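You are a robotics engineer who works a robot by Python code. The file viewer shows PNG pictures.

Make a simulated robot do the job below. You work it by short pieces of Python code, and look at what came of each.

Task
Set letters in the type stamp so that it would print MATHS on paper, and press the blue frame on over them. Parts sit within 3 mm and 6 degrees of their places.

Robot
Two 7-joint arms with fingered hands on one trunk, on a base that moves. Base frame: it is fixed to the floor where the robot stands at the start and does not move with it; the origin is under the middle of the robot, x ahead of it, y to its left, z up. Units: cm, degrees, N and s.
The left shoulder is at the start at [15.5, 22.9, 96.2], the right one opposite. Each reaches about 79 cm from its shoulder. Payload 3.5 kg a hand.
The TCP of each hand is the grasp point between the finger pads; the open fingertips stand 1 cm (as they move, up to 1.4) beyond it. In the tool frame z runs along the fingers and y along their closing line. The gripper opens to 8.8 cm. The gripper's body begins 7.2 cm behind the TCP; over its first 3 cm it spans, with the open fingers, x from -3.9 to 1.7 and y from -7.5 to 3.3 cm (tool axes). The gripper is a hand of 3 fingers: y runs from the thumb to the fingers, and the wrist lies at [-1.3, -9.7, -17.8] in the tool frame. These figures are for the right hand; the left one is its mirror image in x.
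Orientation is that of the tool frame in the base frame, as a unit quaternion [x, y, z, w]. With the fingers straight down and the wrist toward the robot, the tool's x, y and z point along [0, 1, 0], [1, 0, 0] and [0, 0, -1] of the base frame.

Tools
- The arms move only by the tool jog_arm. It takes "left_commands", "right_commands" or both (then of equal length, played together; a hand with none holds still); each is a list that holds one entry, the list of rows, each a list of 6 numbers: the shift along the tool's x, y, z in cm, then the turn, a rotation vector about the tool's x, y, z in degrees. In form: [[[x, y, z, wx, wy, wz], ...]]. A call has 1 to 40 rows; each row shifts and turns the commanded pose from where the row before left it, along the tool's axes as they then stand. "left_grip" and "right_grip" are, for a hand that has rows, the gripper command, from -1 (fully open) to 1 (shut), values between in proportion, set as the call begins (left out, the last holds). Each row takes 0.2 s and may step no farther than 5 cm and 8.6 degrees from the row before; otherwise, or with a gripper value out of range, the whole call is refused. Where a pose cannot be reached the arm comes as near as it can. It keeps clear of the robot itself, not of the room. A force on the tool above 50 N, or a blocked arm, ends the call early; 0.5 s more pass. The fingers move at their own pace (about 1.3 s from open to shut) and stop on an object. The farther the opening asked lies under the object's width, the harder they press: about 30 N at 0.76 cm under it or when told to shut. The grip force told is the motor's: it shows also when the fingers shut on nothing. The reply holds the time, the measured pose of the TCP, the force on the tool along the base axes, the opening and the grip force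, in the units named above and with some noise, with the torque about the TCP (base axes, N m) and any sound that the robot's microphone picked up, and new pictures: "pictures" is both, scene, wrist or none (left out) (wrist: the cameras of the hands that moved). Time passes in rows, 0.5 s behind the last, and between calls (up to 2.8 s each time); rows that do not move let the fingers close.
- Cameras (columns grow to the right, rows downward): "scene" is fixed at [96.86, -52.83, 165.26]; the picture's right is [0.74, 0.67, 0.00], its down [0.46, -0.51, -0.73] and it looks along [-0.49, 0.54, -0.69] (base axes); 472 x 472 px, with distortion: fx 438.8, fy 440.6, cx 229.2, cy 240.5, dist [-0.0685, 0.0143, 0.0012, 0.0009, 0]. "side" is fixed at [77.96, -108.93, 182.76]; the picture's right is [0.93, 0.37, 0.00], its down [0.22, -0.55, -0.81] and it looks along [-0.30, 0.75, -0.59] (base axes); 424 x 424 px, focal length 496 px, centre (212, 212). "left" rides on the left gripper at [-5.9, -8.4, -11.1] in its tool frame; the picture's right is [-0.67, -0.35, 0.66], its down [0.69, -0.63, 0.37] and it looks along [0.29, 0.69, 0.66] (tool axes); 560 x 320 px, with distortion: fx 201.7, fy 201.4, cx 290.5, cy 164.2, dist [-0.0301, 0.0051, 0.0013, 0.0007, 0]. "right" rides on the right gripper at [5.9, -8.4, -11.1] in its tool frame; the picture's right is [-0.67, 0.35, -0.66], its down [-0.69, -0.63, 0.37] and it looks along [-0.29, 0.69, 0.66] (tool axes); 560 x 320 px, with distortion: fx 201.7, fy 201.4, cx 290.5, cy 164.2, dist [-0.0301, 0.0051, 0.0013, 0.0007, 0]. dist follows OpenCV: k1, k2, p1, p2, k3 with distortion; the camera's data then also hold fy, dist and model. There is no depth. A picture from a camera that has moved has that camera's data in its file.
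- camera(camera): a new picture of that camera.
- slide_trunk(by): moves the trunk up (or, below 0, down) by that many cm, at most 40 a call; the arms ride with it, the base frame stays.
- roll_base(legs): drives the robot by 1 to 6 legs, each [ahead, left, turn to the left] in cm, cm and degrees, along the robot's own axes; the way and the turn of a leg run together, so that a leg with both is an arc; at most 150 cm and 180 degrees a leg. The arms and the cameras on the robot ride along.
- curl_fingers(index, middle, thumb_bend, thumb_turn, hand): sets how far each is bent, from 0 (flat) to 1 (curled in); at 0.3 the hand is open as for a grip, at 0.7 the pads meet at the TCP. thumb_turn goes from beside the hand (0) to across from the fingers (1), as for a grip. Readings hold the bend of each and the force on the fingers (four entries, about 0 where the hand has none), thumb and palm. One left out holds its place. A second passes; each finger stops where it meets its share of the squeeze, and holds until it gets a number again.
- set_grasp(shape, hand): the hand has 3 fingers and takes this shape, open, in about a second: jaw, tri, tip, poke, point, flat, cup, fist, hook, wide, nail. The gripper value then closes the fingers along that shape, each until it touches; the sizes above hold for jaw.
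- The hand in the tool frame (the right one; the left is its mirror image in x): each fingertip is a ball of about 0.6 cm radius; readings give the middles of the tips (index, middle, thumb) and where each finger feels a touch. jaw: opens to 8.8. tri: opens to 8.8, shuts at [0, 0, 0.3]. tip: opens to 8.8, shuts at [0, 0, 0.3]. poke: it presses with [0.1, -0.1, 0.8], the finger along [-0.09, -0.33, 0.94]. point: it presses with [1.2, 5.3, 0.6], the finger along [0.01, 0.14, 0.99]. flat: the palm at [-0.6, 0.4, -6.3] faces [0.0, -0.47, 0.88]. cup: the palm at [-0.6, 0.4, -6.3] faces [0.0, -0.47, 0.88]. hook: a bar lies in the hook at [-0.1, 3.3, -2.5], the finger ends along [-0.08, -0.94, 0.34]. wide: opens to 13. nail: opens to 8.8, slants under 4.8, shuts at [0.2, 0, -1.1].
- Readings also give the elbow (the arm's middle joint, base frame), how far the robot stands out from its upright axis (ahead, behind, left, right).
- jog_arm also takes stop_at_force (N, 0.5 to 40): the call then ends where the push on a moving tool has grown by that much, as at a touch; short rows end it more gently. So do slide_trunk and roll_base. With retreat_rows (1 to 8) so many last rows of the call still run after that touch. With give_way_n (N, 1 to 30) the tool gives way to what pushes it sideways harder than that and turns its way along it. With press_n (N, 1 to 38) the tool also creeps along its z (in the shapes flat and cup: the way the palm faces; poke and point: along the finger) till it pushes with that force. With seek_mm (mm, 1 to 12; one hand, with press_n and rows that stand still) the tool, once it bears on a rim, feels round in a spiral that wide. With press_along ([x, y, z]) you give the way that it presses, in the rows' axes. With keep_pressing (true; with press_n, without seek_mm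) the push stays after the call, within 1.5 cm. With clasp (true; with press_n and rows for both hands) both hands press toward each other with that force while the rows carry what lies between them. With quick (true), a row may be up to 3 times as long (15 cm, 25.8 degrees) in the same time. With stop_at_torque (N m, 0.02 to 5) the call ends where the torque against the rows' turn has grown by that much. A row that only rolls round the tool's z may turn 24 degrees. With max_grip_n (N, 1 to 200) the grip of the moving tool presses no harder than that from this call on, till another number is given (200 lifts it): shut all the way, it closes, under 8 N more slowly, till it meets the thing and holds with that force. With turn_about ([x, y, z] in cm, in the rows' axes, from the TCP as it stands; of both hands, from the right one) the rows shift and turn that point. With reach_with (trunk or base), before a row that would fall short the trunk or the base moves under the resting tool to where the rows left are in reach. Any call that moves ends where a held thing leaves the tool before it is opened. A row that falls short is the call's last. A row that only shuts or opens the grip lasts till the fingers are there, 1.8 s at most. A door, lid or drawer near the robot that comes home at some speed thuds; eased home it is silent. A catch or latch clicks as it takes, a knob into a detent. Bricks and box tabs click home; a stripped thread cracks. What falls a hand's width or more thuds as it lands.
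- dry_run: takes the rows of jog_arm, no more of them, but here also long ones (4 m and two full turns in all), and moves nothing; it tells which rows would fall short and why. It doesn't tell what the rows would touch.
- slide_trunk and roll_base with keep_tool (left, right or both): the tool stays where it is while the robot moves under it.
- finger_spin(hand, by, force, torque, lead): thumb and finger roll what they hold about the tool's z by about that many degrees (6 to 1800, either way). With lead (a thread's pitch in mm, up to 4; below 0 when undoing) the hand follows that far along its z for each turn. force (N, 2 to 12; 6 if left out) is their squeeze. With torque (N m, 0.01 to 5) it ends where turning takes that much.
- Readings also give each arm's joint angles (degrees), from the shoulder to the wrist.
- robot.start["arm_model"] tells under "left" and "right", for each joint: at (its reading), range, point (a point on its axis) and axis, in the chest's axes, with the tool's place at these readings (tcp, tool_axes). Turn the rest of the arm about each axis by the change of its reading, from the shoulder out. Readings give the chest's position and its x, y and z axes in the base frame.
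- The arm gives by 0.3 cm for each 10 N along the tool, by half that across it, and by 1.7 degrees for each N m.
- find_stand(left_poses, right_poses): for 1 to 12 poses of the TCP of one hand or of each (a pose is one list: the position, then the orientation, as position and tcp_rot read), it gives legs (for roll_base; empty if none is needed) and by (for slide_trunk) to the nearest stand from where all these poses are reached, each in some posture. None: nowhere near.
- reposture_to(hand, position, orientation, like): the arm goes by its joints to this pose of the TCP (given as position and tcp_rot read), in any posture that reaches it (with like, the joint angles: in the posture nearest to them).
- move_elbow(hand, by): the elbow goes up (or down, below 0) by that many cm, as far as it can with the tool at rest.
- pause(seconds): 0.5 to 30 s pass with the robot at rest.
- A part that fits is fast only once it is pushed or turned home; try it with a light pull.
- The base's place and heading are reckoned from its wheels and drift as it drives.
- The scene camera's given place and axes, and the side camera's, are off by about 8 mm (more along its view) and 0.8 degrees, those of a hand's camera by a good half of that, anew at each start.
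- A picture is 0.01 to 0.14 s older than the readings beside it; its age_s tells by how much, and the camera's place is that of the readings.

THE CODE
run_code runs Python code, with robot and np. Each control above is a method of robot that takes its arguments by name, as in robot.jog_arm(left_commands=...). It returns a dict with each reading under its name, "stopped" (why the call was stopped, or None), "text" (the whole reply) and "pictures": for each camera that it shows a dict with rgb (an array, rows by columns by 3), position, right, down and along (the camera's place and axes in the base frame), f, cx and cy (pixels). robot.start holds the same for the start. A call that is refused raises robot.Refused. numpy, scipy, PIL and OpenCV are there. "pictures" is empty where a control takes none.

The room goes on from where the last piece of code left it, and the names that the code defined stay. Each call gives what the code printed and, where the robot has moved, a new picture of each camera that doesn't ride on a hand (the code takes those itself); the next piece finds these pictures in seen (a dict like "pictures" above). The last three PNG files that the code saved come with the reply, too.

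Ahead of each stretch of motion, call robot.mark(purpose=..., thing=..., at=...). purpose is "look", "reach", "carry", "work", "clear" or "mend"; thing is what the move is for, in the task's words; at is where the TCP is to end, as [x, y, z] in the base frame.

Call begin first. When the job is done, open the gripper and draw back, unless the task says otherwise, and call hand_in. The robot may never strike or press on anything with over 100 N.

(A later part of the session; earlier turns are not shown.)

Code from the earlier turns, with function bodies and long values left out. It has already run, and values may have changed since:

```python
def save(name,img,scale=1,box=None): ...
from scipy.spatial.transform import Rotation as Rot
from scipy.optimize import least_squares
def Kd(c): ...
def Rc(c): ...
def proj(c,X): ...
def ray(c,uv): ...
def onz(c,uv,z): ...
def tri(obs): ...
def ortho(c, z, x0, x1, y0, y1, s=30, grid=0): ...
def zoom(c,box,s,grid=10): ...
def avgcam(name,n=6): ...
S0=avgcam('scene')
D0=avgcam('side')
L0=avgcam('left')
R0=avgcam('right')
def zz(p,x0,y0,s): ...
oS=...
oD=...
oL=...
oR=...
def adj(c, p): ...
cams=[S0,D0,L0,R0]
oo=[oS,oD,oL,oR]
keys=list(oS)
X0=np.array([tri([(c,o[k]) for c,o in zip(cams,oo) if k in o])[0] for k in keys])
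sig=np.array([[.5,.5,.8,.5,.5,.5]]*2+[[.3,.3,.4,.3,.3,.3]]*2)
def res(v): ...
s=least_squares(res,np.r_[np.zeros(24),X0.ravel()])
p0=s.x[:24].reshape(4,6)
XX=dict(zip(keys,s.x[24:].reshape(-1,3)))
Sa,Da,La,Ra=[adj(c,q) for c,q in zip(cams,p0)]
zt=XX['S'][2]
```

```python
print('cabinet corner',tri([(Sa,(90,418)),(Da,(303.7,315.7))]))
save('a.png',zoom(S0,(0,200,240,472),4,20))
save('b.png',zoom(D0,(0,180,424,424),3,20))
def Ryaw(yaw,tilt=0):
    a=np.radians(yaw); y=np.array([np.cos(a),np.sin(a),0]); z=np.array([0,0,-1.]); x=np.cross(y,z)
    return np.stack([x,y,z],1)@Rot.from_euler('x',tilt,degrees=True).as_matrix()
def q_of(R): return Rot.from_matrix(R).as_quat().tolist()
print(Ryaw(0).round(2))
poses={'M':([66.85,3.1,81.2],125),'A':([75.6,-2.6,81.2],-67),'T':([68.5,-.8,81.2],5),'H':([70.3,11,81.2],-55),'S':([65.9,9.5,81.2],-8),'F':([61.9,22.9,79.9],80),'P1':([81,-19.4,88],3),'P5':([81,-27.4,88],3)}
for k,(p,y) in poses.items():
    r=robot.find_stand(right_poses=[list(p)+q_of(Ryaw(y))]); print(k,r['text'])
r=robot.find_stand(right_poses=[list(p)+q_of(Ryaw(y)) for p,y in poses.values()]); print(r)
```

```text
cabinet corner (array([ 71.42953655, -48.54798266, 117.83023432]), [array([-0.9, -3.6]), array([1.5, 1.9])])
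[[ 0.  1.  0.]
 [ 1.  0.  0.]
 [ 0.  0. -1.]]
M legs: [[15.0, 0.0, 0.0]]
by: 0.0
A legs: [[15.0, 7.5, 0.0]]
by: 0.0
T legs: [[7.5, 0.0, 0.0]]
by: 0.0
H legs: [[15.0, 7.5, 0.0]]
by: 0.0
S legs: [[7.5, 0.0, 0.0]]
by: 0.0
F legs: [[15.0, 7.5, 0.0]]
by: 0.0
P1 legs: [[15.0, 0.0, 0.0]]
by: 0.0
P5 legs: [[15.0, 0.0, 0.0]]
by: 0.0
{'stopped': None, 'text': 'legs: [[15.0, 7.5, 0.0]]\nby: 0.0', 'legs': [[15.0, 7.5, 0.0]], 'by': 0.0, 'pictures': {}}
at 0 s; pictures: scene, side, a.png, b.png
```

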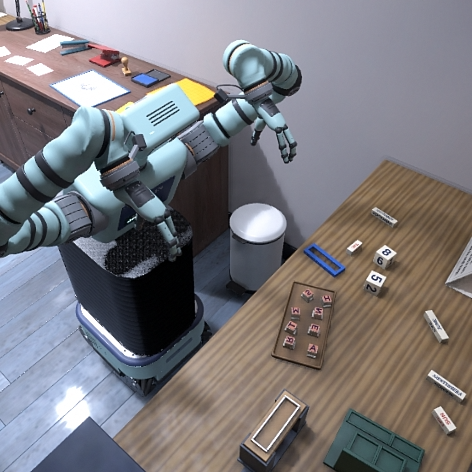

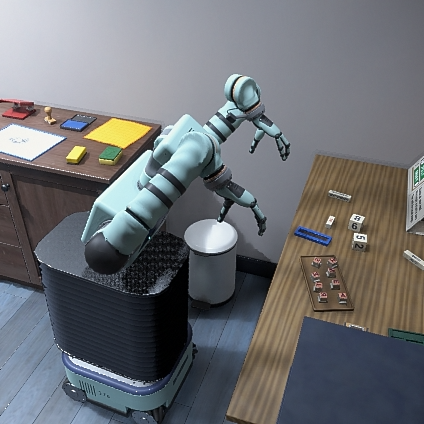

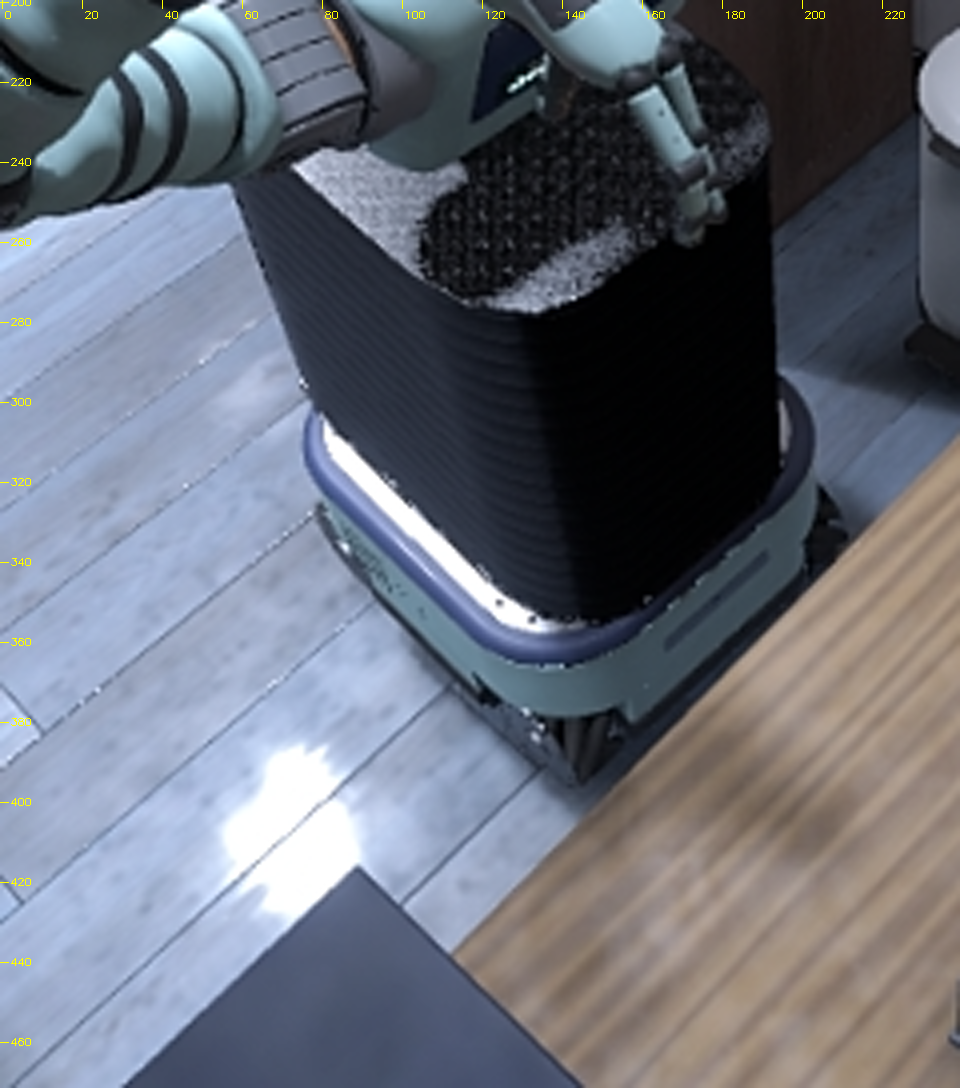

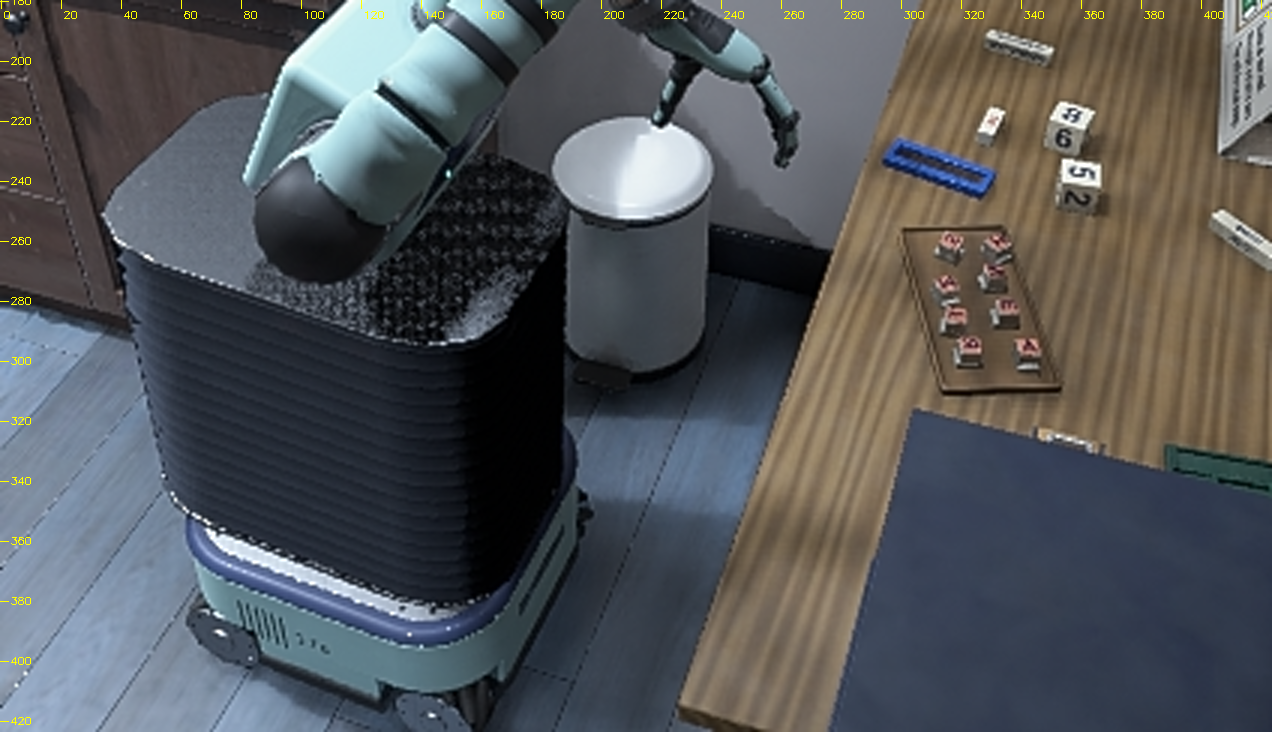

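```python
ST=dict(robot.start)
def upd(r):
    for k,v in r.items():
        if k not in('pictures','text'): ST[k]=v
    return r
def pose(h): return np.array(ST[h+'_position'],float),Rot.from_quat(ST[h+'_tcp_rot']).as_matrix()
def rows_between(p0,R0_,wps):
    rows=[]; p,R=np.array(p0,float),R0_
    for q,Q in wps:
        q=np.array(q,float)
        rows.append(list(R.T@(q-p))+list(np.degrees(Rot.from_matrix(R.T@Q).as_rotvec()))); p,R=q,Q
    return [[float(x) for x in r] for r in rows]
AM=robot.start['arm_model']
def fk(h,q):
    m=AM[h]; R=np.eye(3); t=np.zeros(3); pts=[]
    for i in range(7):
        a=np.array(m['axis'][i]); a/=np.linalg.norm(a); p=np.array(m['point'][i]); pts.append(R@p+t)
        Ri=Rot.from_rotvec(a*np.radians(q[i]-m['at'][i])).as_matrix()
        t=R@(p-Ri@p)+t; R=R@Ri
    return R@np.array(m['tcp'])+t,R@np.array(m['tool_axes']).T,np.array(pts)
C0=np.array(ST['chest position']); CA=np.array(ST['chest axes']).T
p,R,pts=fk('right',ST['right_joint angles']); print(C0+CA@p,(CA@R).round(2),(C0+pts@CA.T).round(1))
def dry(h,seq,shift=(0,0,0)):
    p,R=pose(h); wps=[]; last=0
    for q,y in seq:
        wps.append((np.array(q,float)-shift,Ryaw(y)))
    return robot.dry_run(**{h+'_commands':[rows_between(p,R,wps)]})['text']
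for sh in [(15,7.5,0),(22,8,0),(22,0,0)]:
    print(sh)
    print(dry('right',[([67,0,95],60),([66.85,3.1,88],125),([66.85,3.1,81.2],125),([66.85,3.1,90],125),([81,-19.4,93],3),([81,-19.4,88],3),([81,-19.4,93],3),([75.6,-2.6,88],-67),([75.6,-2.6,81.2],-67),([75.6,-2.6,90],-67),([81,-21.4,93],3),([81,-21.4,88],3)],np.array(sh)))
```

```text
[ 50.62487996 -22.04311707 113.01831873] [[ 0.  1.  0.]
 [ 1. -0.  0.]
 [ 0.  0. -1.]] [[ 13.1 -17.3  93.3]
 [ 15.3 -22.9  96.4]
 [ 18.8 -29.6 101.3]
 [ 28.5 -43.3 114.3]
 [ 33.3 -38.2 120.8]
 [ 40.9 -23.3 130.8]
 [ 44.2 -23.3 126.4]]
(15, 7.5, 0)
right hand would fall short: row 1, 2, 3, 4, 5 (row 1: joint 7 at its end (1 is at the shoulder); short by 10.1 cm and 27.0 degrees; another posture of the arm reaches the last pose; with reach_with the robot looks for a place from which the rows are in reach)
right fingertips at the last pose, as now bent (base frame): [[70.8, -28.2, 88.1], [70.9, -29.6, 88.0], [60.9, -29.2, 88.2]]
(22, 8, 0)
right hand would fall short: row 1, 2, 3, 4, 5 (row 1: joint 7 at its end (1 is at the shoulder); short by 4.9 cm and 13.0 degrees; another posture of the arm reaches the last pose; with reach_with the robot looks for a place from which the rows are in reach)
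right fingertips at the last pose, as now bent (base frame): [[63.8, -28.7, 88.1], [63.9, -30.1, 88.0], [53.9, -29.7, 88.1]]
(22, 0, 0)
right hand would fall short: row 2, 3, 4, 5 (row 2: joint 7 at its end (1 is at the shoulder); short by 7.0 cm and 60.0 degrees; another posture of the arm reaches the last pose; with reach_with the robot looks for a place from which the rows are in reach)
right fingertips at the last pose, as now bent (base frame): [[63.8, -20.7, 88.1], [63.9, -22.1, 88.0], [53.9, -21.7, 88.1]]
at 0 s; pictures: scene, side
```

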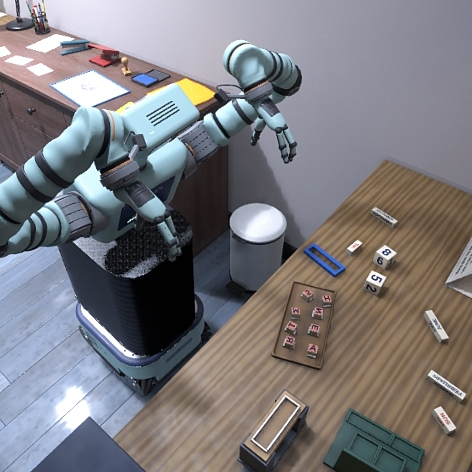

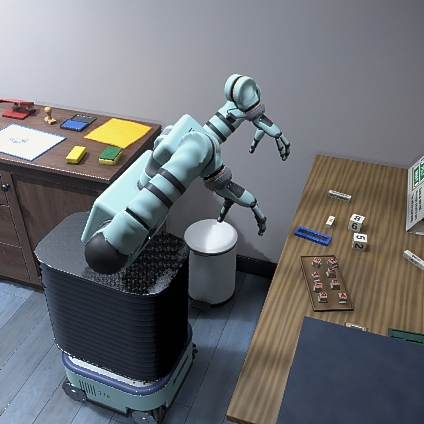

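```python
def ik(h,P_,R_,q0,C=C0,A=CA,ez=None,wq=1e-3):
    Pc=A.T@(np.array(P_)-C); Rc_=A.T@R_
    def f(q):
        p,R,pts=fk(h,q)
        r=[p-Pc,np.degrees(Rot.from_matrix(R@Rc_.T).as_rotvec())*.3,(q-q0)*wq]
        if ez is not None: r.append([((C+A@pts[3])[2]-ez)*.05])
        return np.concatenate(r)
    s=least_squares(f,np.array(q0,float),max_nfev=40)
    p,R,pts=fk(h,s.x)
    return s.x,np.linalg.norm(s.fun[:6]),C+A@pts[3]
poses['Fl']=(poses['F'][0],-100); poses['Hr']=(poses['H'][0],125)
def wrap(q): return (np.array(q)+180)%360-180
for h,sh,seeds in [('right',(22,6,0),[ST['right_joint angles'],[161,82,-82,98,-152,-124,-116]]),('left',(22,-6,0),[ST['left_joint angles']])]:
  for sd in seeds:
    print(h,sd)
    q0,_,_=ik(h,np.array([70,0,90])-sh,Ryaw(0),np.array(sd),ez=100)
    for k,(p,y) in poses.items():
        for ez in (92,104):
            q=q0
            for f in (.33,.66,1):
                q,e,el=ik(h,np.array([70,0,90])*(1-f)+f*np.array(p)-sh,Ryaw(y*f),q,ez=ez)
            print('  ',k,y,q.round(0),round(e,2),(el+sh).round(0))
```

```text
right [161.3, 81.9, -82.4, 98.0, -120.8, 124.5, -172.5]
   M 125 [  96.   52.  -53.  110. -216.  266. -378.] 0.0 [ 65. -31.  92.]
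   M 125 [ 125.   60.  -90.  111. -204.  293. -404.] 0.0 [ 64. -31. 104.]
   A -67 [ 119.   42.  -78.  105. -188.  180. -118.] 0.03 [ 67. -23. 100.]
   A -67 [ 127.   43.  -88.  106. -213.  214. -149.] 0.0 [ 66. -22. 104.]
   T 5 [  97.   51.  -53.  139. -247.  220. -213.] 0.0 [ 65. -30.  92.]
   T 5 [ 124.   61.  -82.  140. -261.  255. -222.] 0.0 [ 63. -31. 104.]
   H -55 [ 125.   20.  -78.   95. -186.  180. -117.] 0.03 [ 67. -10. 100.]
   H -55 [ 132.   21.  -85.   95. -211.  214. -148.] 0.0 [ 66. -10. 104.]
   S -8 [ 111.   27.  -64.  124. -209.  180. -153.] 0.01 [ 68. -16.  94.]
   S -8 [ 129.   33.  -81.  124. -243.  234. -189.] 0.0 [ 67. -17. 104.]
   F 80 [ 107.   22.  -63.  110. -267.  278. -306.] 0.0 [ 68. -14.  92.]
   F 80 [ 130.   29.  -86.  110. -266.  308. -308.] 0.0 [ 67. -14. 104.]
   P1 3 [  77.   73.  -21.  116. -254.  244. -274.] 0.0 [ 56. -41.  92.]
   P1 3 [ 119.   91.  -78.  118. -257.  278. -281.] 0.0 [ 52. -42. 104.]
   P5 3 [  63.   81.   -8.  111. -254.  252. -291.] 0.0 [ 51. -44.  92.]
   P5 3 [ 120.  102.  -83.  113. -254.  287. -299.] 0.0 [ 47. -45. 104.]
   Fl -100 [ 136.  -10.  -83.   51. -156.  180.  -80.] 0.03 [ 59.   4. 100.]
   Fl -100 [ 147.  -11. -100.   51. -170.  216. -120.] 0.0 [ 57.   5. 104.]
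   Hr 125 [ 103.   37.  -56.   93. -220.  265. -379.] 0.0 [ 68. -22.  92.]
   Hr 125 [ 127.   44.  -92.   94. -201.  292. -405.] 0.0 [ 66. -23. 104.]
right [161, 82, -82, 98, -152, -124, -116]
   M 125 [  97.   52.  -53.  110.  -92. -266. -254.] 0.0 [ 65. -31.  92.]
   M 125 [ 125.   60.  -90.  111.  -61. -293. -261.] 0.0 [ 64. -31. 104.]
   A -67 [ 119.   42.  -78.  105. -188. -180. -118.] 0.03 [ 67. -23. 100.]
   A -67 [ 127.   43.  -88.  106. -150. -214.  -86.] 0.0 [ 66. -22. 104.]
   T 5 [  97.   51.  -53.  139. -176. -220. -142.] 0.0 [ 65. -30.  92.]
   T 5 [ 124.   61.  -82.  140. -147. -255. -109.] 0.0 [ 63. -31. 104.]
   H -55 [ 125.   20.  -78.   95. -186. -180. -117.] 0.03 [ 67. -10. 100.]
   H -55 [ 132.   21.  -85.   95. -148. -213.  -85.] 0.0 [ 66. -10. 104.]
   S -8 [ 111.   27.  -64.  124. -209. -180. -153.] 0.01 [ 68. -16.  94.]
   S -8 [ 129.   33.  -81.  124. -152. -234.  -98.] 0.0 [ 67. -17. 104.]
   F 80 [ 107.   22.  -63.  110. -134. -278. -173.] 0.0 [ 68. -14.  92.]
   F 80 [ 130.   29.  -86.  110. -113. -308. -155.] 0.0 [ 67. -14. 104.]
   P1 3 [  77.   73.  -21.  116. -152. -244. -171.] 0.0 [ 56. -41.  92.]
   P1 3 [ 119.   91.  -78.  118. -124. -279. -148.] 0.0 [ 52. -42. 104.]
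   P5 3 [  63.   81.   -8.  111. -142. -252. -179.] 0.0 [ 51. -44.  92.]
   P5 3 [ 120.  102.  -84.  113. -115. -287. -160.] 0.0 [ 47. -45. 104.]
   Fl -100 [ 136.  -10.  -83.   51. -156. -180.  -80.] 0.03 [ 59.   4. 100.]
   Fl -100 [ 147.  -11. -100.   51. -170. -144. -120.] 0.0 [ 57.   5. 104.]
   Hr 125 [ 103.   37.  -56.   93.  -97. -265. -256.] 0.0 [ 68. -22.  92.]
   Hr 125 [ 127.   44.  -92.   94.  -58. -292. -263.] 0.0 [ 66. -22. 104.]
left [154.5, 77.5, -69.1, 109.8, 152.1, -131.6, 116.1]
   M 125 [ 116.   42.  -75.  104.  209. -180.  308.] 0.03 [67. 23. 99.]
   M 125 [ 127.   43.  -89.  104.  180. -143.  268.] 0.0 [ 66.  22. 104.]
   A -67 [ 94.  57. -51. 113. 107. -80.  33.] 0.0 [64. 33. 92.]
   A -67 [124.  65. -91. 114. 111. -49.  22.] 0.0 [ 62.  33. 104.]
   T 5 [ 100.   44.  -56.  135.  130. -161.  176.] 0.0 [67. 26. 92.]
   T 5 [ 125.   53.  -82.  136.  107. -116.  154.] 0.0 [ 65.  27. 104.]
   H -55 [ 67.  81. -25. 132. 111. -80.  35.] 0.0 [52. 44. 92.]
   H -55 [122.  95. -93. 134. 109. -49.  24.] 0.0 [ 50.  43. 104.]
   S -8 [  82.   71.  -37.  151.  109. -126.  127.] 0.0 [58. 40. 92.]
   S -8 [120.  84. -82. 152.  94. -93. 121.] 0.0 [ 55.  40. 104.]
   F 80 [ 103.   86.  -68.  148.  180. -180.  255.] 0.03 [ 55.  42. 100.]
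   F 80 [ 122.   87.  -89.  149.  150. -147.  224.] 0.0 [ 54.  41. 104.]
   P1 3 [ 110.    5.  -40.   75.  149. -213.  188.] 0.0 [66.  6. 92.]
   P1 3 [ 132.   20.  -77.   75.  105. -110.  122.] 0.0 [ 66.  10. 104.]
   P5 3 [ 115.  -21.  -10.   47.  125. -230.  185.] 0.0 [59. -5. 92.]
   P5 3 [ 139.    2.  -82.   48.  107. -102.  112.] 0.0 [ 62.   0. 104.]
   Fl -100 [ 19.  88.  17. 124. 156. -99. -29.] 0.0 [41. 48. 92.]
   Fl -100 [ 94. 115. -74. 128. 161. -76. -56.] 0.0 [ 40.  46. 104.]
   Hr 125 [ 117.   55.  -80.  106.  204. -180.  294.] 0.03 [ 65.  29. 101.]
   Hr 125 [ 125.   56.  -91.  106.  179. -150.  262.] 0.0 [ 64.  29. 104.]
at 0 s; pictures: none, as the robot has not moved
```

```python
def dry2(h,seq,sh):
    dx,dy,th=sh; Rb=Rot.from_euler('z',th,degrees=True).as_matrix()
    p,R=pose(h); wps=[(Rb.T@(np.array(q,float)-[dx,dy,0]),Ryaw(y-th)) for q,y in seq]
    t=robot.dry_run(**{h+'_commands':[rows_between(p,R,wps)]})['text']
    return t.split('\n')[0]
def pp(g,yg,pl,yp): 
    g=np.array(g);pl=np.array(pl)
    return [(g+[0,0,8],yg),(g,yg),(g+[0,0,10],yg),(pl+[0,0,5],yp),(pl,yp),(pl+[0,0,5],yp)]
s1=pp(poses['M'][0],35,[80.8,-19.4,88],-87)+pp(poses['A'][0],-67,[81,-21.4,88],3)+pp(poses['T'][0],5,[81,-23.4,88],3)
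s2=pp(poses['H'][0],-55,[81,-25.4,88],3)+pp(poses['S'][0],-8,[81,-27.4,88],3)+pp(poses['F'][0],80,[81,-23.4,88],3)
for sh in [(15,8,0),(20,8,0),(24,8,0),(18,14,0),(22,14,0),(20,2,0),(20,8,15),(20,0,15),(20,14,-15)]:
    print(sh); print('   ',dry2('right',s1,sh)); print('   ',dry2('right',s2,sh))
```

```text
(15, 8, 0)
    every row is in reach
    right hand would fall short: row 13, 14, 15, 16 (row 13: joint 7 at its end (1 is at the shoulder); short by 5.0 cm and 8.0 degrees; another posture of the arm reaches the last pose; with reach_with the robot looks for a place from which the rows are in reach)
(20, 8, 0)
    every row is in reach
    every row is in reach
(24, 8, 0)
    right hand would fall short: row 14 (row 14: joint 4, 5 at its end (1 is at the shoulder); short by 2.0 cm and 0.0 degrees; another posture of the arm reaches the last pose; with reach_with the robot looks for a place from which the rows are in reach)
    right hand would fall short: row 9 (row 9: the arm would meet the robot's body; short by 1.0 cm and 0.0 degrees; another posture of the arm reaches the last pose; with reach_with the robot looks for a place from which the rows are in reach)
(18, 14, 0)
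    right hand would fall short: row 16, 18 (row 16: joint 7 at its end (1 is at the shoulder); short by 0.7 cm and 0.0 degrees; another posture of the arm reaches the last pose; with reach_with the robot looks for a place from which the rows are in reach)
    right hand would fall short: row 4, 6, 10, 11, 12, 13, 15, 16, 18 (row 4: joint 7 at its end (1 is at the shoulder); short by 1.6 cm and 3.0 degrees; another posture of the arm reaches the last pose; with reach_with the robot looks for a place from which the rows are in reach)
(22, 14, 0)
    right hand would fall short: row 14, 16 (row 14: joint 4, 5 at its end (1 is at the shoulder); short by 3.1 cm and 0.0 degrees; another posture of the arm reaches the last pose; with reach_with the robot looks for a place from which the rows are in reach)
    right hand would fall short: row 4, 6, 10, 11, 12, 13 (row 4: joint 7 at its end (1 is at the shoulder); short by 1.2 cm and 2.0 degrees; another posture of the arm reaches the last pose; with reach_with the robot looks for a place from which the rows are in reach)
(20, 2, 0)
    every row is in reach
    right hand would fall short: row 1, 2, 3 (row 1: the arm would meet the other arm; short by 5.9 cm and 9.0 degrees; another posture of the arm reaches the last pose; with reach_with the robot looks for a place from which the rows are in reach)
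(20, 8, 15)
    right hand would fall short: row 1, 2, 3, 13, 14, 15 (row 1: joint 4 at its end (1 is at the shoulder); short by 0.8 cm and 1.0 degrees; another posture of the arm reaches the last pose; with reach_with the robot looks for a place from which the rows are in reach)
    right hand would fall short: row 4, 7, 8, 9, 10, 12, 13, 14, 15, 16 (row 4: joint 7 at its end (1 is at the shoulder); short by 0.7 cm and 1.0 degrees; another posture of the arm reaches the last pose; with reach_with the robot looks for a place from which the rows are in reach)
(20, 0, 15)
    every row is in reach
    every row is in reach
(20, 14, -15)
    every row is in reach
    right hand would fall short: row 1, 2, 3, 4, 6, 10, 12, 13, 14, 15, 16 (row 1: the arm would meet the other arm; short by 4.5 cm and 5.0 degrees; another posture of the arm reaches the last pose; with reach_with the robot looks for a place from which the rows are in reach)
at 0 s; pictures: scene, side
```

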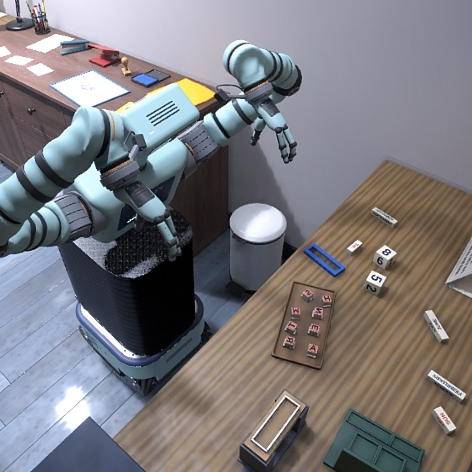

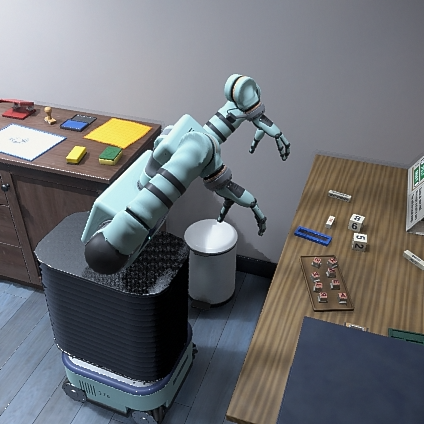

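```python
print('table far-left corner',onz(Sa,(386,160),79),'wall foot',onz(Da,[(240,270),(272,279)],0))
print('bin',tri([(Sa,(258,222)),(Da,(211,236))]))
def dry3(seq,sh,ld):
    dx,dy,th=sh; Rb=Rot.from_euler('z',th,degrees=True).as_matrix()
    p,R=pose('right'); wps=[(Rb.T@(np.array(q,float)-[dx,dy,0]),Ryaw(y-th)) for q,y in seq]
    pl,Rl=pose('left'); lw=[(pl+ld[0],Ryaw(ld[1]))]*len(wps)
    t=robot.dry_run(right_commands=[rows_between(p,R,wps)],left_commands=[rows_between(pl,Rl,lw)])['text']
    return [l[:170] for l in t.split('\n') if 'fingertips' not in l]
ld=(np.array([-6,16,3]),0)
for sh in [(20,5,0),(18,5,0),(22,5,0),(20,3,0),(18,2,0),(20,7,0),(21,1,0)]:
    print(sh); print('   ',dry3(s1,sh,ld)); print('   ',dry3(s2,sh,ld))
```

```text
table far-left corner [[52.07557871 77.84770301 79.        ]] wall foot [[1.98709459e+01 8.05677320e+01 0.00000000e+00]
 [3.77549036e+01 8.01867844e+01 2.84217094e-14]]
bin (array([11.00204197, 60.29962422, 36.53690945]), [array([0.1, 1. ]), array([-0.3, -0.8])])
(20, 5, 0)
    ['left hand would fall short: row 1, 2, 3, 4, 5, 6, 7, 8, 9, 10, 11, 12, 13, 14, 15, 16, 17, 18 (row 1: joint 1, 5 at its end (1 is at the shoulder); short by 2.2 cm and 0.']
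    ['left hand would fall short: row 1, 2, 3, 4, 5, 6, 7, 8, 9, 10, 11, 12, 13, 14, 15, 16, 17, 18 (row 1: joint 1, 5 at its end (1 is at the shoulder); short by 2.2 cm and 0.']
(18, 5, 0)
    ['left hand would fall short: row 1, 2, 3, 4, 5, 6, 7, 8, 9, 10, 11, 12, 13, 14, 15, 16, 17, 18 (row 1: joint 1, 5 at its end (1 is at the shoulder); short by 2.2 cm and 0.']
    ['left hand would fall short: row 1, 2, 3, 4, 5, 6, 7, 8, 9, 10, 11, 12, 13, 14, 15, 16, 17, 18 (row 1: joint 1, 5 at its end (1 is at the shoulder); short by 2.2 cm and 0.', 'right hand would fall short: row 15 (row 15: joint 7 at its end (1 is at the shoulder); short by 3.1 cm and 0.0 degrees; another posture of the arm reaches the last pose;']
(22, 5, 0)
    ['left hand would fall short: row 1, 2, 3, 4, 5, 6, 7, 8, 9, 10, 11, 12, 13, 14, 15, 16, 17, 18 (row 1: joint 1, 5 at its end (1 is at the shoulder); short by 2.2 cm and 0.']
    ['left hand would fall short: row 1, 2, 3, 4, 5, 6, 7, 8, 9, 10, 11, 12, 13, 14, 15, 16, 17, 18 (row 1: joint 1, 5 at its end (1 is at the shoulder); short by 2.2 cm and 0.']
(20, 3, 0)
    ['left hand would fall short: row 1, 2, 3, 4, 5, 6, 7, 8, 9, 10, 11, 12, 13, 14, 15, 16, 17, 18 (row 1: joint 1, 5 at its end (1 is at the shoulder); short by 2.2 cm and 0.']
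    ['left hand would fall short: row 1, 2, 3, 4, 5, 6, 7, 8, 9, 10, 11, 12, 13, 14, 15, 16, 17, 18 (row 1: joint 1, 5 at its end (1 is at the shoulder); short by 2.2 cm and 0.']
(18, 2, 0)
    ['left hand would fall short: row 1, 2, 3, 4, 5, 6, 7, 8, 9, 10, 11, 12, 13, 14, 15, 16, 17, 18 (row 1: joint 1, 5 at its end (1 is at the shoulder); short by 2.2 cm and 0.']
    ['left hand would fall short: row 1, 2, 3, 4, 5, 6, 7, 8, 9, 10, 11, 12, 13, 14, 15, 16, 17, 18 (row 1: joint 1, 5 at its end (1 is at the shoulder); short by 2.2 cm and 0.', 'right hand would fall short: row 13, 15 (row 13: joint 7 at its end (1 is at the shoulder); short by 1.5 cm and 2.0 degrees; another posture of the arm reaches the last p']
(20, 7, 0)
    ['left hand would fall short: row 1, 2, 3, 4, 5, 6, 7, 8, 9, 10, 11, 12, 13, 14, 15, 16, 17, 18 (row 1: joint 1, 5 at its end (1 is at the shoulder); short by 2.0 cm and 0.']
    ['left hand would fall short: row 1, 2, 3, 4, 5, 6, 7, 8, 9, 10, 11, 12, 13, 14, 15, 16, 17, 18 (row 1: joint 1, 5 at its end (1 is at the shoulder); short by 2.2 cm and 0.']
(21, 1, 0)
    ['left hand would fall short: row 1, 2, 3, 4, 5, 6, 7, 8, 9, 10, 11, 12, 13, 14, 15, 16, 17, 18 (row 1: joint 1, 5 at its end (1 is at the shoulder); short by 2.2 cm and 0.']
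    ['left hand would fall short: row 1, 2, 3, 4, 5, 6, 7, 8, 9, 10, 11, 12, 13, 14, 15, 16, 17, 18 (row 1: joint 1, 5 at its end (1 is at the shoulder); short by 2.2 cm and 0.', "right hand would fall short: row 2 (row 2: the arm would meet the robot's body; short by 1.0 cm and 0.0 degrees; another posture of the arm reaches the last pose; with re"]
at 0 s; pictures: scene, side
```

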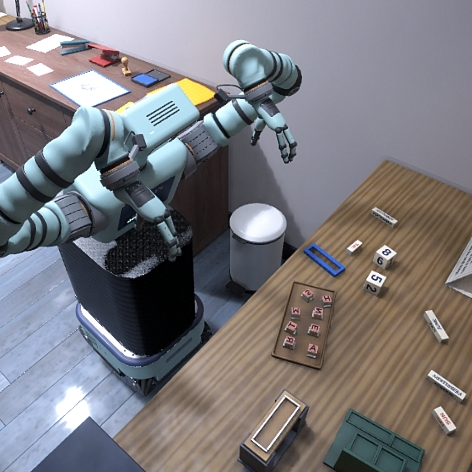

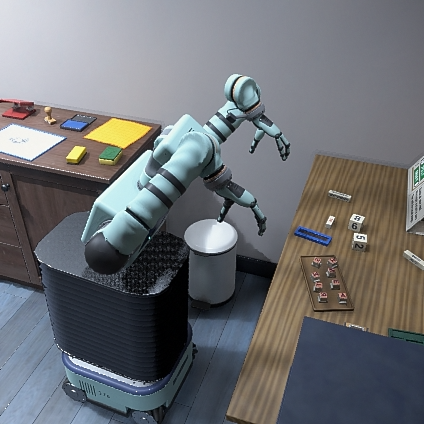

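```python
robot.mark(purpose='reach',thing='letter M',at=[71.5,-17,112.5])
r=upd(robot.roll_base(legs=[[20.3,4.7,0]])); print(r['text'])
VIEWS=[]
def look(tag,n=5):
    c=avgcam('right',n); c['tag']=tag; c['tips']=np.array(ST['right_fingertips']); c['tcp']=pose('right'); VIEWS.append(c); return c
R1=look('stand'); L1=avgcam('left'); S1=avgcam('scene'); D1=avgcam('side')
save('r.png',R1['rgb'],2); save('l.png',L1['rgb'],2)
```

```text
t: 2.1
left_position: [67.4, 20.73, 109.9]
left_tcp_rot: [0.707, 0.707, -0.002, -0.002]
left_force: [0.1, -0.2, -0.8]
left_wrist_torque: [0.01, 0.02, 0.01]
left_grip_width: 8.77
left_grasp_force: 0.2
left_shape: jaw
left_bend: [0.3, 0.3, 0.3, 0.97]
left_finger forces: [0.1, 0.0, 0.1, 0.1, 0.0, 0.1]
left_fingertips: [[-0.48, 4.93, 0.15], [0.86, 4.96, 0.24], [-0.02, -4.92, 0.12]]
left_joint angles: [154.5, 77.5, -69.2, 109.7, 152.2, -131.7, 116.1]
left_elbow: [51.62, 46.25, 113.98]
right_position: [71.9, -17.56, 112.49]
right_tcp_rot: [0.708, 0.706, -0.002, -0.002]
right_force: [-0.1, -0.3, 0.2]
right_wrist_torque: [0.0, 0.0, -0.02]
right_grip_width: 8.72
right_grasp_force: 0.1
right_shape: jaw
right_bend: [0.3, 0.3, 0.3, 0.97]
right_finger forces: [0.1, 0.0, 0.1, 0.0, 0.1, 0.1]
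right_fingertips: [[0.49, 4.96, 0.3], [-0.9, 4.96, 0.28], [-0.05, -5.06, 0.13]]
right_joint angles: [161.3, 81.8, -82.4, 97.9, -120.8, 124.5, -172.6]
right_elbow: [49.0, -38.79, 114.41]
trunk travel left (down, up): [-5.0, 40.5]
robot x, y, heading: [20.59, 4.8, 0.0]
stands out: [57.7, 25.6, 48.6, 49.9]
chest position: [30.69, 4.66, 94.7]
chest axes: [[0.9074, -0.0029, -0.4202], [0.0032, 1.0, -0.0001], [0.4202, -0.0013, 0.9075]]
at 2 s; pictures: scene, side, r.png, l.png
```

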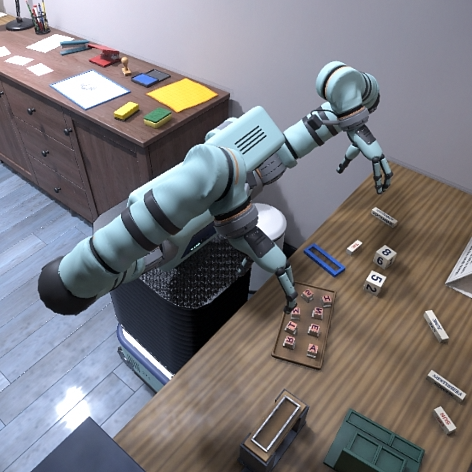

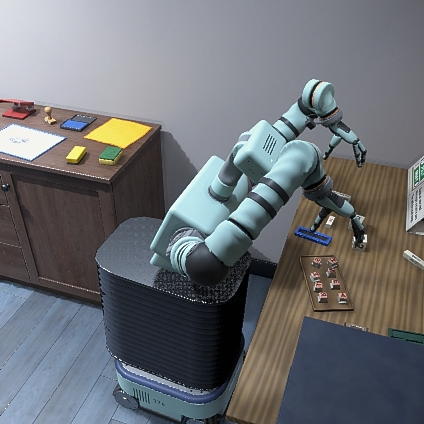

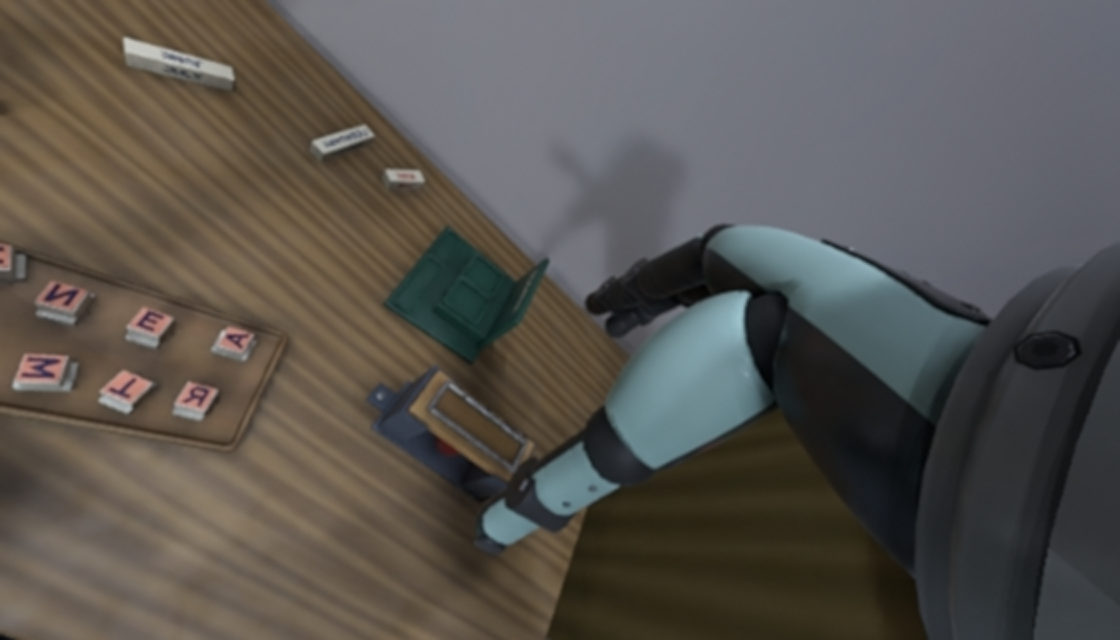

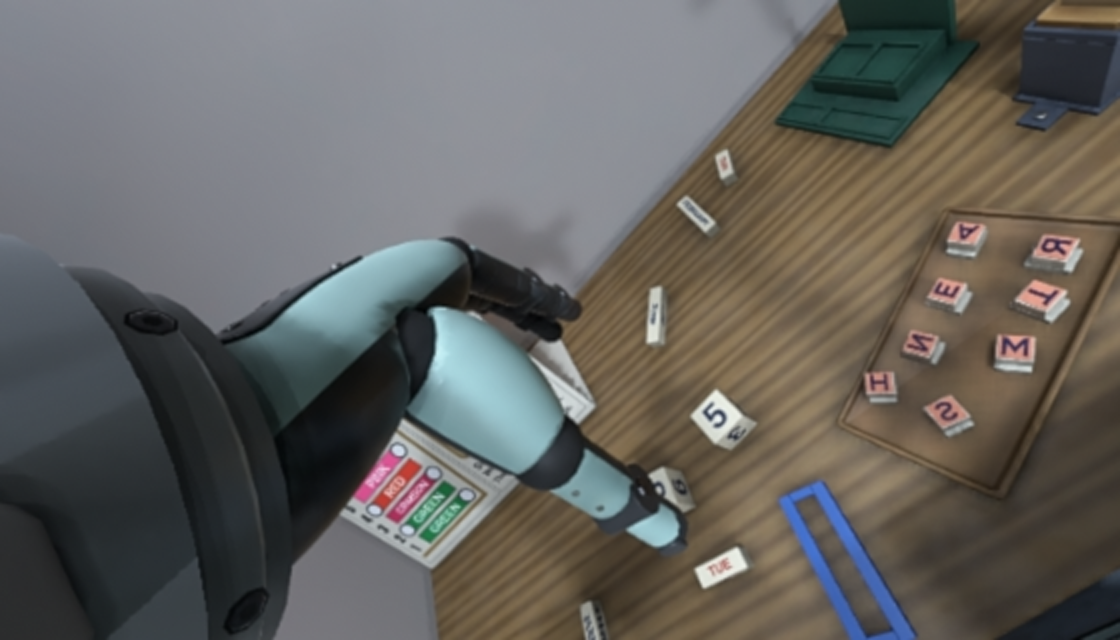

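```python
from scipy.spatial.transform import Slerp
from scipy.interpolate import PchipInterpolator
def yaw_of(R): return np.degrees(np.arctan2(R[1,1],R[0,1]))
def plan(p0,R0_,wps,v=3.5,w=7.5,n=None,ease=True):
    # smooth path through waypoints [(p,R)], returns list of poses
    Ps=np.array([p0]+[np.array(q,float) for q,_ in wps]); Rs=Rot.from_matrix([R0_]+[Q for _,Q in wps])
    seg=np.array([max(np.linalg.norm(Ps[i+1]-Ps[i])/v,np.degrees((Rs[i].inv()*Rs[i+1]).magnitude())/w,1e-3) for i in range(len(wps))])
    T=np.r_[0,np.cumsum(seg)]; f=PchipInterpolator(T,Ps); g=Slerp(T,Rs)
    N=n or int(np.ceil(T[-1]+(1 if ease and T[-1]>1.5 else 0)))
    while True:
        wt=np.ones(N)
        if ease and N>=3: wt[0]=wt[-1]=.55
        ts=np.clip(np.cumsum(wt)/wt.sum()*T[-1],0,T[-1])
        out=[(f(t),g(t).as_matrix()) for t in ts]
        rw=np.array(rows_between(p0,R0_,out))
        if n or (np.linalg.norm(rw[:,:3],axis=1).max()<4.9 and np.linalg.norm(rw[:,3:],axis=1).max()<8.5): return out
        N+=1
def gval(wd): return float(1-2*wd/8.8)
def brief(r):
    p,R=pose('right')
    print('t',r['t'],'stopped',r['stopped'],'p',p,'yaw %.2f'%yaw_of(R),'tilt',np.degrees(R[:2,2]).round(2),'F',r['right_force'],'T',r['right_wrist_torque'],'w',r['right_grip_width'],'gf',r['right_grasp_force'])
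    print('  q',r['right_joint angles'],'elbow',r['right_elbow'],'chest',r['chest position'],'tips',r['right_fingertips'],'ff',r['right_finger forces'])
    known=('t:','left_','right_','trunk travel','robot x','stands','chest')
    for l in r['text'].split('\n'):
        if not l.startswith(known) or 'touch' in l or 'mean' in l: print('  >',l)
def mv(wps,v=3.5,w=7.5,left=None,hold=0,test=False,start=None,**kw):
    p,R=start or pose('right')
    wps=[(q,Ryaw(y) if np.isscalar(y) else y) for q,y in wps]
    out=plan(p,R,wps,v,w); rows=rows_between(p,R,out)+[[0.]*6]*hold
    a=dict(right_commands=[rows])
    if left:
        pl,Rl=pose('left'); a['left_commands']=[rows_between(pl,Rl,plan(pl,Rl,[(q,Ryaw(y)) for q,y in left],n=len(rows)))]
    if test:
        print(len(rows),robot.dry_run(**a)['text']); return
    r=upd(robot.jog_arm(**a,**kw)); brief(r); return r
for lp in [([64,36,111],-15),([66,35,112],-25),([62,35,109],-20)]:
    mv([([71,-9,98],10)],left=[lp],test=True)
def camat(p,R):
    c=dict(R1); c['position']=np.array(p)+R@[5.9,-8.4,-11.1]
    p1,R1_=R1['tcp']; M=R@R1_.T
    for a in('right','down','along'): c[a]=M@R1[a]
    return c
for p,y in [([71,-9,98],10),([70,-5,95],15),([72,-12,97],0),([66.9,3.1,87],35)]:
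    c=camat(p,Ryaw(y)); print(p,y,{k:proj(c,XX[k])[0].round().tolist() for k in ['M','A','T','H','S','p1','p4']})
```

```text
6 every row is in reach
left fingertips at the last pose, as now bent (base frame): [[68.4, 34.2, 111.0], [68.9, 35.6, 110.9], [59.0, 37.3, 111.1]]
right fingertips at the last pose, as now bent (base frame): [[75.6, -7.6, 98.1], [75.9, -9.0, 98.0], [65.9, -9.8, 98.1]]
6 every row is in reach
left fingertips at the last pose, as now bent (base frame): [[70.1, 32.5, 112.0], [70.7, 33.7, 111.9], [61.3, 37.1, 112.1]]
right fingertips at the last pose, as now bent (base frame): [[75.6, -7.6, 98.1], [75.9, -9.0, 98.0], [65.9, -9.8, 98.1]]
6 every row is in reach
left fingertips at the last pose, as now bent (base frame): [[66.2, 32.9, 109.0], [66.8, 34.1, 108.9], [57.1, 36.7, 109.1]]
right fingertips at the last pose, as now bent (base frame): [[75.6, -7.6, 98.1], [75.9, -9.0, 98.0], [65.9, -9.8, 98.1]]
[71, -9, 98] 10 {'M': [97.0, 179.0], 'A': [197.0, 176.0], 'T': [139.0, 197.0], 'H': [82.0, 109.0], 'S': [40.0, 135.0], 'p1': [302.0, 233.0], 'p4': [342.0, 277.0]}
[70, -5, 95] 15 {'M': [142.0, 189.0], 'A': [233.0, 189.0], 'T': [179.0, 209.0], 'H': [132.0, 117.0], 'S': [94.0, 141.0], 'p1': [336.0, 255.0], 'p4': [374.0, 305.0]}
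[72, -12, 97] 0 {'M': [37.0, 182.0], 'A': [165.0, 163.0], 'T': [96.0, 196.0], 'H': [-3.0, 98.0], 'S': [-61.0, 136.0], 'p1': [289.0, 209.0], 'p4': [334.0, 247.0]}
[66.9, 3.1, 87] 35 {'M': [245.0, 218.0], 'A': [321.0, 240.0], 'T': [272.0, 251.0], 'H': [249.0, 140.0], 'S': [216.0, 156.0], 'p1': [437.0, 367.0], 'p4': [488.0, 477.0]}
at 2 s; pictures: scene, side
```

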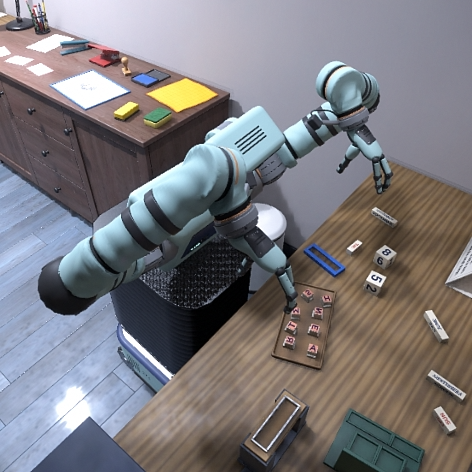

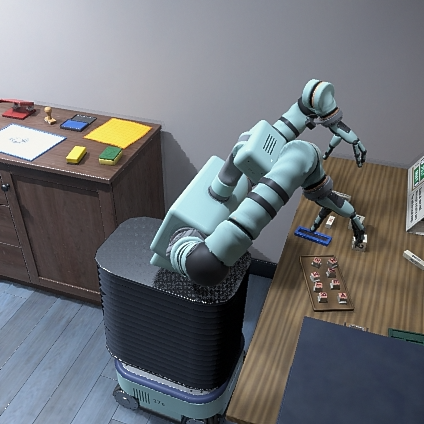

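```python
robot.mark(purpose='reach',thing='letter M',at=[66.9,3.1,81])
r=mv([([70,-6,96],15)],left=[([64,36,111],-18)],right_grip=gval(3.8),hold=1)
print(r['left_position'],r['left_elbow'])
R2=look('w1'); L2=avgcam('left')
save('r.png',R2['rgb'],2); save('l.png',L2['rgb'],2)
```

```text
t 4.9 stopped None p [69.81 -5.88 96.21] yaw 14.79 tilt [0.48 0.06] F [0.6, 0.3, 0.4] T [-0.06, -0.05, -0.01] w 3.92 gf 0.0
  q [138.7, 76.2, -73.1, 127.0, -117.9, 98.2, -140.1] elbow [54.9, -37.51, 109.71] chest [30.5, 4.68, 94.76] tips [[0.55, 2.47, 0.28], [-1.0, 2.52, 0.29], [-0.01, -2.64, 0.18]] ff [0.0, 0.2, 0.1, 0.1, 0.0, 0.0]
  > left joints allow a turn about the tool's z of: [10.0, -30.0]
  > right joints allow a turn about the tool's z of: [320.0, -30.0]
[63.89, 35.88, 111.1] [42.93, 54.66, 107.14]
at 5 s; pictures: scene, side, r.png, l.png
```

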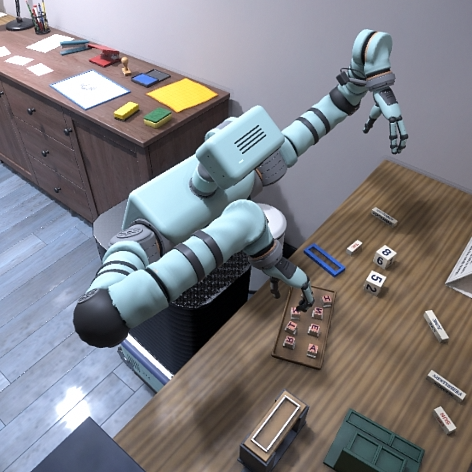

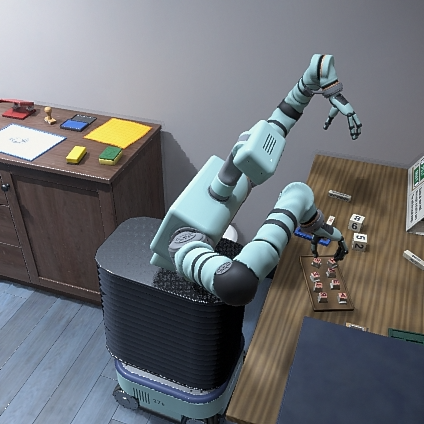

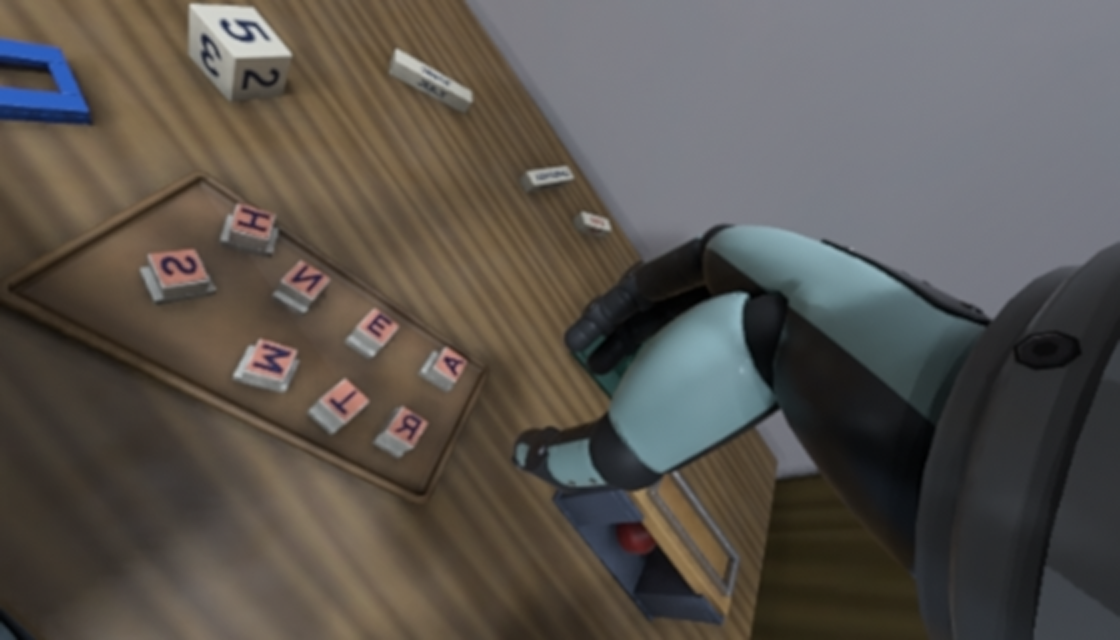

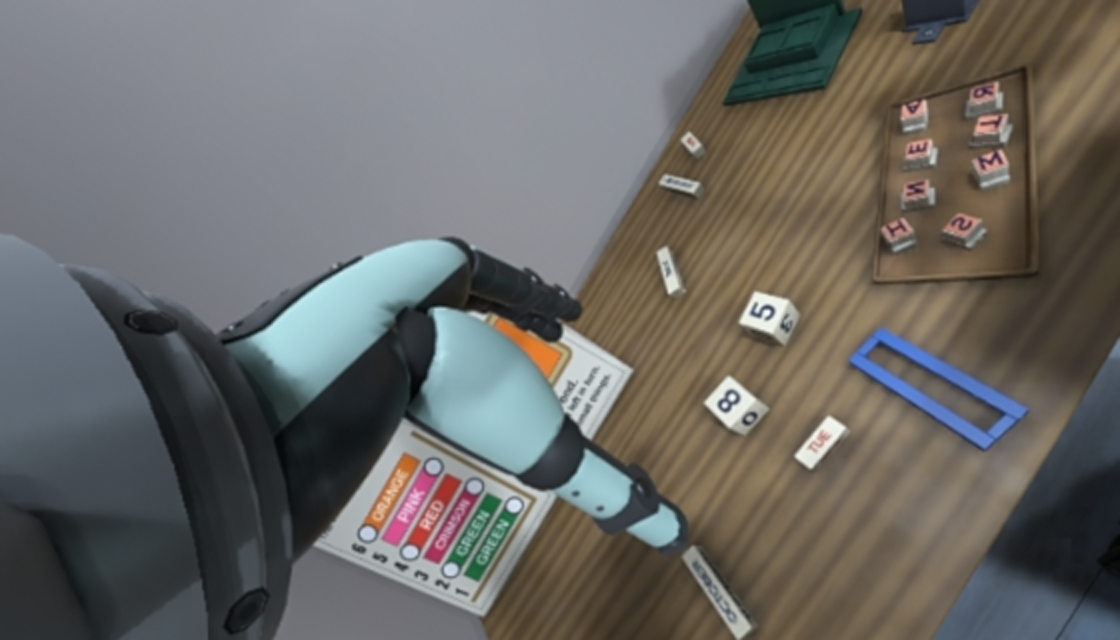

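```python
r=mv([([66.9,3.0,86],35)],hold=1)
R3=look('overM'); S3=avgcam('scene'); D3=avgcam('side'); L3=avgcam('left')
save('r.png',R3['rgb'],2); save('a.png',zoom(R3,(190,120,340,290),6)); save('b.png',zoom(R2,(60,90,250,240),6))
```

```text
t 6.4 stopped None p [66.99  2.74 86.12] yaw 35.08 tilt [-0.26 -0.25] F [1.2, 0.3, 0.4] T [-0.02, 0.05, 0.0] w 3.86 gf 0.1
  q [127.2, 61.6, -75.3, 133.2, -127.5, 83.9, -132.6] elbow [61.42, -32.48, 105.79] chest [30.51, 4.7, 94.76] tips [[0.55, 2.47, 0.28], [-1.0, 2.52, 0.29], [-0.01, -2.64, 0.18]] ff [0.0, 0.0, 0.0, 0.0, 0.0, 0.0]
  > right joints allow a turn about the tool's z of: [340.0, -30.0]
at 6 s; pictures: scene, side, r.png, a.png, b.png
```

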